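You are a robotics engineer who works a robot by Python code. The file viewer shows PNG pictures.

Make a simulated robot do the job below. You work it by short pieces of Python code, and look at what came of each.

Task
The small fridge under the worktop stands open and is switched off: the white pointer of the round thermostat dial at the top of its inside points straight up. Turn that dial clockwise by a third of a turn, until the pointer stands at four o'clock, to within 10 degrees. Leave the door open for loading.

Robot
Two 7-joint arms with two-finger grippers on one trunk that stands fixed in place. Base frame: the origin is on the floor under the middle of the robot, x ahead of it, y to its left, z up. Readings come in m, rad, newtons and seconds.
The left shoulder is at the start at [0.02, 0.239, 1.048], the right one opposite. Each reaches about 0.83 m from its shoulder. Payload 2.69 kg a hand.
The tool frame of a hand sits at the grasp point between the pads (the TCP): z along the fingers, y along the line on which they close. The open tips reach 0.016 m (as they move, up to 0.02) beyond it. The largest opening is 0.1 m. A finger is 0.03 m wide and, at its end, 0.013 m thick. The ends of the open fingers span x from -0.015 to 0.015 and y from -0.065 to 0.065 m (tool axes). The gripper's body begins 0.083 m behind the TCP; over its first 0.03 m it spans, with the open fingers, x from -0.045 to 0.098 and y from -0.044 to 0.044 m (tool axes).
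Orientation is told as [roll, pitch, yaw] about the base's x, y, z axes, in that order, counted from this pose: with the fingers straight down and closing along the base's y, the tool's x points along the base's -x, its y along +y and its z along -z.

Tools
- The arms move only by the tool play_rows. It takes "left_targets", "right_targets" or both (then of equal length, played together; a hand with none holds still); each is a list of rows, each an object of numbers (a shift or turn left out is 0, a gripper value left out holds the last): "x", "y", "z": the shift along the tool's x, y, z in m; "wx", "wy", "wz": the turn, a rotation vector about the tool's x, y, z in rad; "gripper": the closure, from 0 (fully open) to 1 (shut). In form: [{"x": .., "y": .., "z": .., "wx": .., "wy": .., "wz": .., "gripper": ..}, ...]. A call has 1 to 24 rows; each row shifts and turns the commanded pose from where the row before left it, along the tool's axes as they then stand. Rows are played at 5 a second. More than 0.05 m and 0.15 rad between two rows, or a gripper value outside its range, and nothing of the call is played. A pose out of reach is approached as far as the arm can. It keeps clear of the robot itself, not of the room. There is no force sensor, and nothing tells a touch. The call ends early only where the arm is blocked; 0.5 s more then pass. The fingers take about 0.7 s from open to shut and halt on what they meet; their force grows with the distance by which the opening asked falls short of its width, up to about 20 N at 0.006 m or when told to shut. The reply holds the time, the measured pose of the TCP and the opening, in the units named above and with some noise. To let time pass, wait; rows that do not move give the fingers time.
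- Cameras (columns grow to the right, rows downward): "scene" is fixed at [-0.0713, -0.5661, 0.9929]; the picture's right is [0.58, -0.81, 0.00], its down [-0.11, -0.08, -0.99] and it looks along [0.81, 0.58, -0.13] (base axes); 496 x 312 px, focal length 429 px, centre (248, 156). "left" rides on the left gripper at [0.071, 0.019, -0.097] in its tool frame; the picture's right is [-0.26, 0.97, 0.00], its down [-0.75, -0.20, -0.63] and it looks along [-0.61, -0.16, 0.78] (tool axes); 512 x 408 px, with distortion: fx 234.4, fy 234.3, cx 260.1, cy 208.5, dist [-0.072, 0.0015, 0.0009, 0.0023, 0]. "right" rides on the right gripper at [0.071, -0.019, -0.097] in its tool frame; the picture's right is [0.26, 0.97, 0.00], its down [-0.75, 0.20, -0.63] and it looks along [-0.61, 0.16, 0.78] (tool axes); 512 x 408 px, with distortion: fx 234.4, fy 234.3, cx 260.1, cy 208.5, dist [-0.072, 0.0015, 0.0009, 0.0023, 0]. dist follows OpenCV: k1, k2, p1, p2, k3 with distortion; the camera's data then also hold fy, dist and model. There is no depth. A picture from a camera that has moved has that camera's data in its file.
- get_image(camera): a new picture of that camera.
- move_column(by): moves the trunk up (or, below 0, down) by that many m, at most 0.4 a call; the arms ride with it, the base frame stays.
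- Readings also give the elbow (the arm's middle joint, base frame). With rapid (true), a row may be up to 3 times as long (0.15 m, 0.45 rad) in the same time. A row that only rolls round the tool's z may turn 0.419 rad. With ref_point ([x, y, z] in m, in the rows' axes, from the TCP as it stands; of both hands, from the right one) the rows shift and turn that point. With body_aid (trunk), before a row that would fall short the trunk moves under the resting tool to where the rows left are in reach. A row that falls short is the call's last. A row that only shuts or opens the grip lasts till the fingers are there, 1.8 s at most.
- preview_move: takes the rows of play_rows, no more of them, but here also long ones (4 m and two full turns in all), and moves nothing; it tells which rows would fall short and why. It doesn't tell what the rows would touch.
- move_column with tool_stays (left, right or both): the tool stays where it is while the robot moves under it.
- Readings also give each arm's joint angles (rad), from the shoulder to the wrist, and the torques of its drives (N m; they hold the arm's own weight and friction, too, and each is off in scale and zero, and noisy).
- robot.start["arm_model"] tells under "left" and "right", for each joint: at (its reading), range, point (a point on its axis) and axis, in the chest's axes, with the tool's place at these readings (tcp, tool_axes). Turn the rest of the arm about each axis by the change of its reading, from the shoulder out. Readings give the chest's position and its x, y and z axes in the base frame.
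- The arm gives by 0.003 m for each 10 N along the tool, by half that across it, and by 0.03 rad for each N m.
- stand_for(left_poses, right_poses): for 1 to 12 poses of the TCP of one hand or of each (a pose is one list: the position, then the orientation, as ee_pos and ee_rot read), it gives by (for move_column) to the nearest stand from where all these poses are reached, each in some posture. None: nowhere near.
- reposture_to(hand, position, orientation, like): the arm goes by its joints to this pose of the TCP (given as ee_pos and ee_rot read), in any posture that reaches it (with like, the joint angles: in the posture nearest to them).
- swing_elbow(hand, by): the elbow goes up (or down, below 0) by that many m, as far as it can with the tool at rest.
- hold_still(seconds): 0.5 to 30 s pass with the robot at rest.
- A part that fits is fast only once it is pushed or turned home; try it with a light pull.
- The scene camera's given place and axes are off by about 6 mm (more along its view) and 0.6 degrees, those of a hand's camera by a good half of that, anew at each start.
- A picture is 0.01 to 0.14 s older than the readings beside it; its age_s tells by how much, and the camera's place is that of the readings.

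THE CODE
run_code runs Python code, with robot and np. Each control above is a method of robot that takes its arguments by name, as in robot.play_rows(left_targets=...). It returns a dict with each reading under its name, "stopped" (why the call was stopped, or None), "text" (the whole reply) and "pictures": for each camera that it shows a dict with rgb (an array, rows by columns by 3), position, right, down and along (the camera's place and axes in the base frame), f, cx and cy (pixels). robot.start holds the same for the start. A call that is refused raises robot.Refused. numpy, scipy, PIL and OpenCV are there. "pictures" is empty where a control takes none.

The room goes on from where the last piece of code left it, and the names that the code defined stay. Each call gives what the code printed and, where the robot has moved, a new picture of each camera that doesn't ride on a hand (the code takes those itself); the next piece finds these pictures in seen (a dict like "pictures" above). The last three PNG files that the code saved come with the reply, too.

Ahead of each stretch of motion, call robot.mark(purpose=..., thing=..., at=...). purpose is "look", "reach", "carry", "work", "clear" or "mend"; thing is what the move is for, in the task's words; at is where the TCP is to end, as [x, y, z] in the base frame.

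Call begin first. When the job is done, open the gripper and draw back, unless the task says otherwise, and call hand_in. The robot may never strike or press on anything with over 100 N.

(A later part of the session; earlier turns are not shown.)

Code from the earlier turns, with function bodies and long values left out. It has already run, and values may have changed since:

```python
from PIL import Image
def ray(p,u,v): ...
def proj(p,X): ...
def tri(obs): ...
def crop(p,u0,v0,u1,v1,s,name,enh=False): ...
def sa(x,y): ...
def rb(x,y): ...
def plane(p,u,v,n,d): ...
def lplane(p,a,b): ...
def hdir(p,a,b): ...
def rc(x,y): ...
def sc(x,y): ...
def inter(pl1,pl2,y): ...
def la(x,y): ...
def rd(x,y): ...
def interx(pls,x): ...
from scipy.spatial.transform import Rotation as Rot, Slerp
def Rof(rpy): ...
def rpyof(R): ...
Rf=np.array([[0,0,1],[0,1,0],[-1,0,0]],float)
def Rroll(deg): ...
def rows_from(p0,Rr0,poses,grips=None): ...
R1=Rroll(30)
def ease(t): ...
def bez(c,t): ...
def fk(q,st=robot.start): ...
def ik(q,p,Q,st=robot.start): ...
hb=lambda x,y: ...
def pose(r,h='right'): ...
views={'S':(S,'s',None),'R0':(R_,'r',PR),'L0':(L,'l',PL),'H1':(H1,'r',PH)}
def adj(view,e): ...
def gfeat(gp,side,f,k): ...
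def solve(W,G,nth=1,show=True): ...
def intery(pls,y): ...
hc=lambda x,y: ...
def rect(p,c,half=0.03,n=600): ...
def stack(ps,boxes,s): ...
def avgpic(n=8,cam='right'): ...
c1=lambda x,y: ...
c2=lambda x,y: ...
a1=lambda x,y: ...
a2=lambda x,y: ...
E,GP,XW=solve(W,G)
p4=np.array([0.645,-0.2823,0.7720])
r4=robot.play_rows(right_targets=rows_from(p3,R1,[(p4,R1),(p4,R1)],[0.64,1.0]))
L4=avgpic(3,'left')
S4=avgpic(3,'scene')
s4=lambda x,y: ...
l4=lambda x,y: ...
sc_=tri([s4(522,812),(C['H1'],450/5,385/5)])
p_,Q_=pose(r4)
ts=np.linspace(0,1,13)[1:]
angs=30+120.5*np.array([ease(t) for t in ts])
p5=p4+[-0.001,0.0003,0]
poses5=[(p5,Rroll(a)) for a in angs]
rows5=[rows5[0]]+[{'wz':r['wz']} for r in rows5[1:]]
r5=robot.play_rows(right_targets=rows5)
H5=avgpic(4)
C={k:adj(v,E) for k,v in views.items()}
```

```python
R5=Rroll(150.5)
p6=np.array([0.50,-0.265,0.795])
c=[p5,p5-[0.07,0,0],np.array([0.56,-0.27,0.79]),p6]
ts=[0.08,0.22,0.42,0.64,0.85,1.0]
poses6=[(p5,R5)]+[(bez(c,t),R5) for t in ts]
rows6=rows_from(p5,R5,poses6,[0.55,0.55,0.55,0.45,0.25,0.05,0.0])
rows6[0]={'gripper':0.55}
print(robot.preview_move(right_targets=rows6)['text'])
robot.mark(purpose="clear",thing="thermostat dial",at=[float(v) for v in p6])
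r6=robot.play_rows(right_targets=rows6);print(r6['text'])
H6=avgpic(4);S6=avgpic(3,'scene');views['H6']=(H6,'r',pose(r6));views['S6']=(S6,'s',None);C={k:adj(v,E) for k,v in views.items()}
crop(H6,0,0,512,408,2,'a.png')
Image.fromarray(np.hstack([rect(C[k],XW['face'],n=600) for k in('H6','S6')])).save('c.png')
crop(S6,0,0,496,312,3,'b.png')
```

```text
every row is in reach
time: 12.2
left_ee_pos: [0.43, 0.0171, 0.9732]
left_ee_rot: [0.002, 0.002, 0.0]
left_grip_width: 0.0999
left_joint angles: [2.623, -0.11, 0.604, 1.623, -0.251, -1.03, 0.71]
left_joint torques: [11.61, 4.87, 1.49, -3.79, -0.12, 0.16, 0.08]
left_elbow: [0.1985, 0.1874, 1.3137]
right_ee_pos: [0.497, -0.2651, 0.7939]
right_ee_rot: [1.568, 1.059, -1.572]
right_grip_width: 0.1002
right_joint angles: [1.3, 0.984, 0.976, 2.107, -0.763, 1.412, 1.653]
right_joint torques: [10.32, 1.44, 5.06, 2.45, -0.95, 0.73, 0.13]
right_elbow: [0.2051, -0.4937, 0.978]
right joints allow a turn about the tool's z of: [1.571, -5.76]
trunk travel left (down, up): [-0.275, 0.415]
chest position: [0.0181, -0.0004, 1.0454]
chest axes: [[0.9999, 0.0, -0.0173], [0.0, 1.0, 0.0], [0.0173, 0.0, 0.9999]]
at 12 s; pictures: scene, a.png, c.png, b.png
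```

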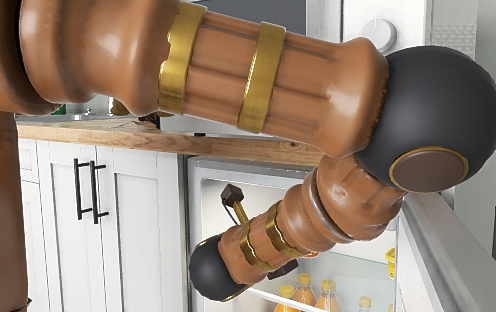

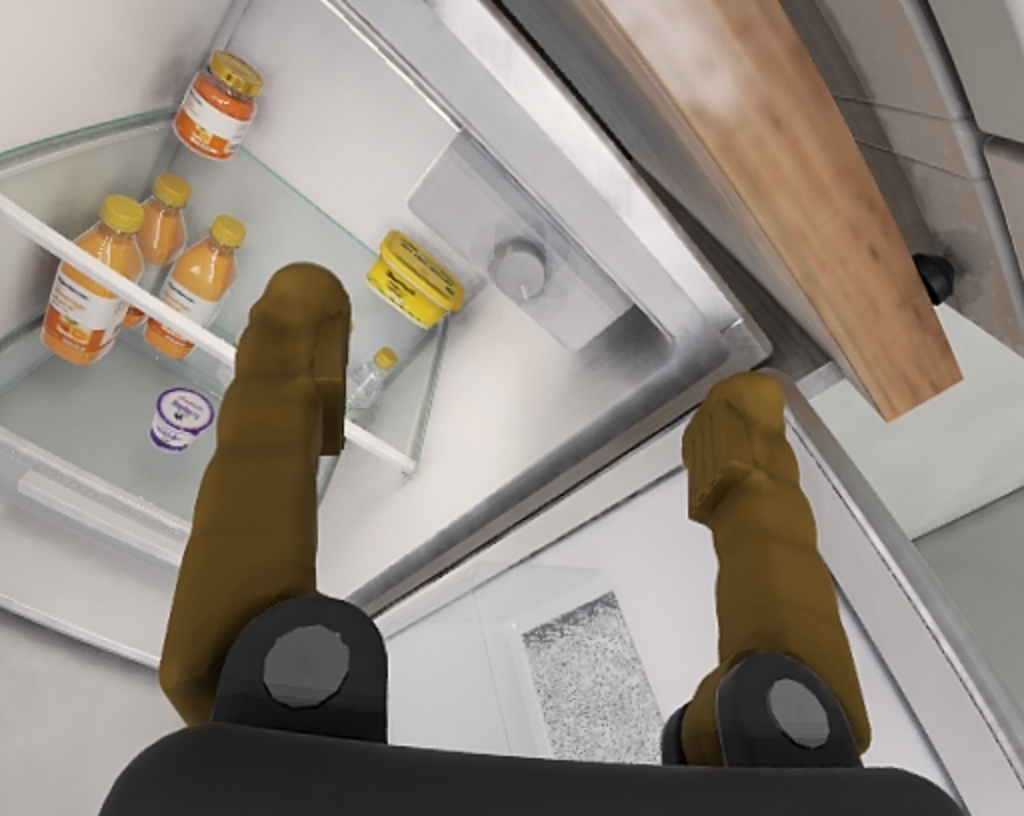

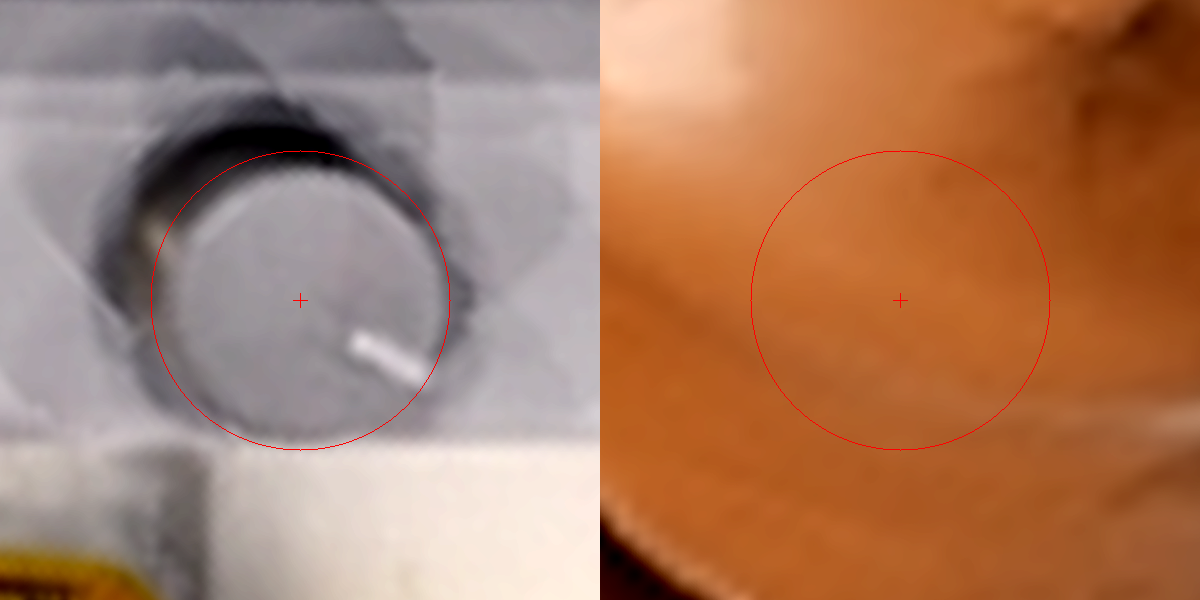

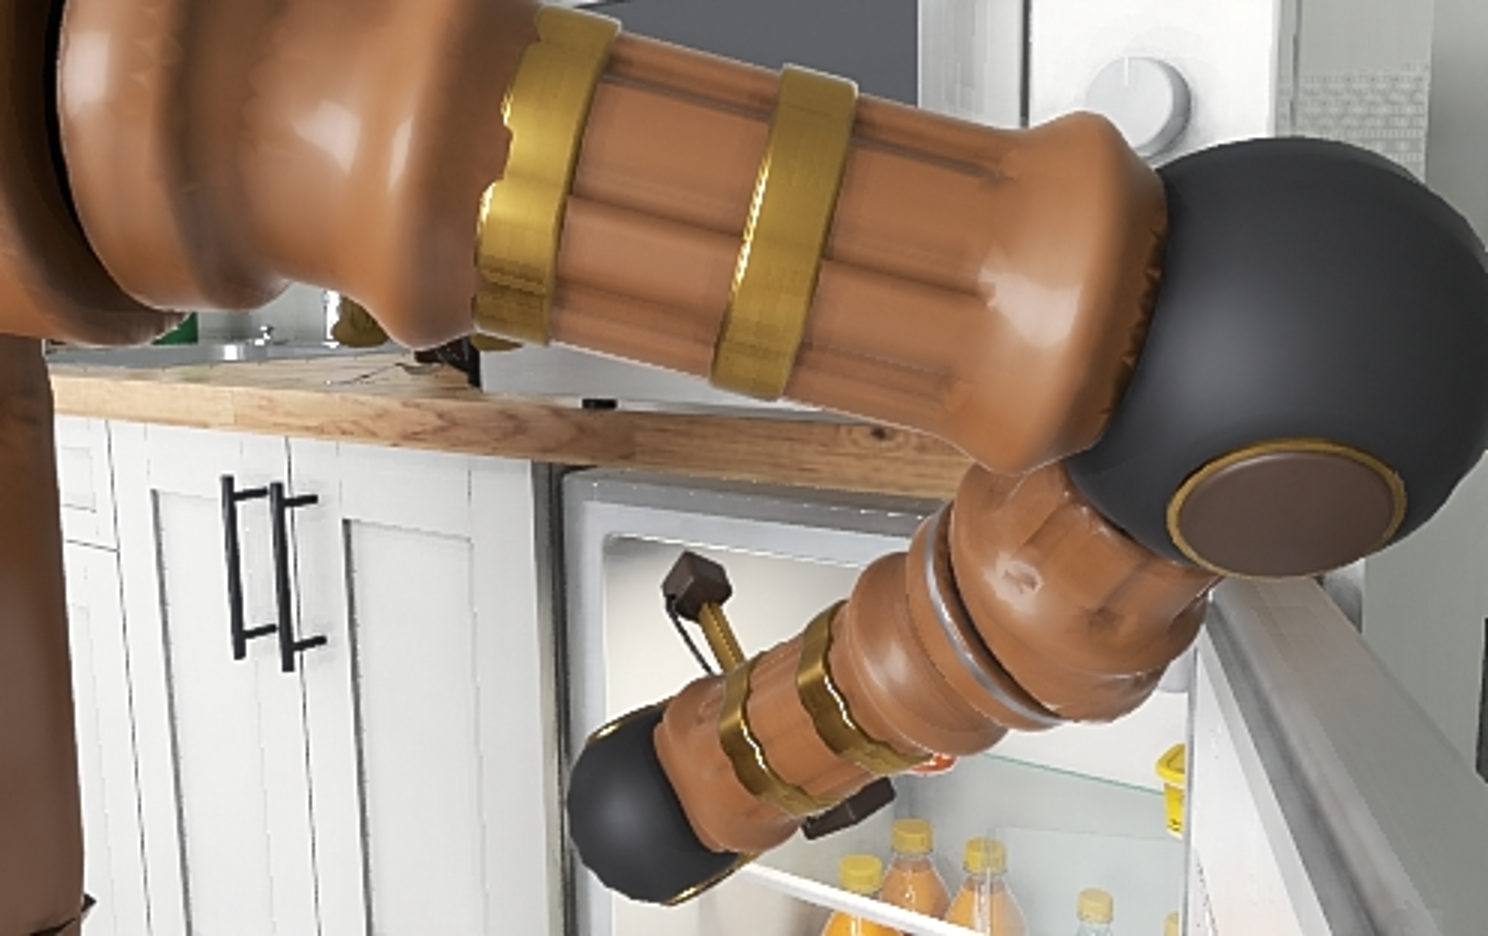

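Request:
hand_in()

```text
Handed in.
```

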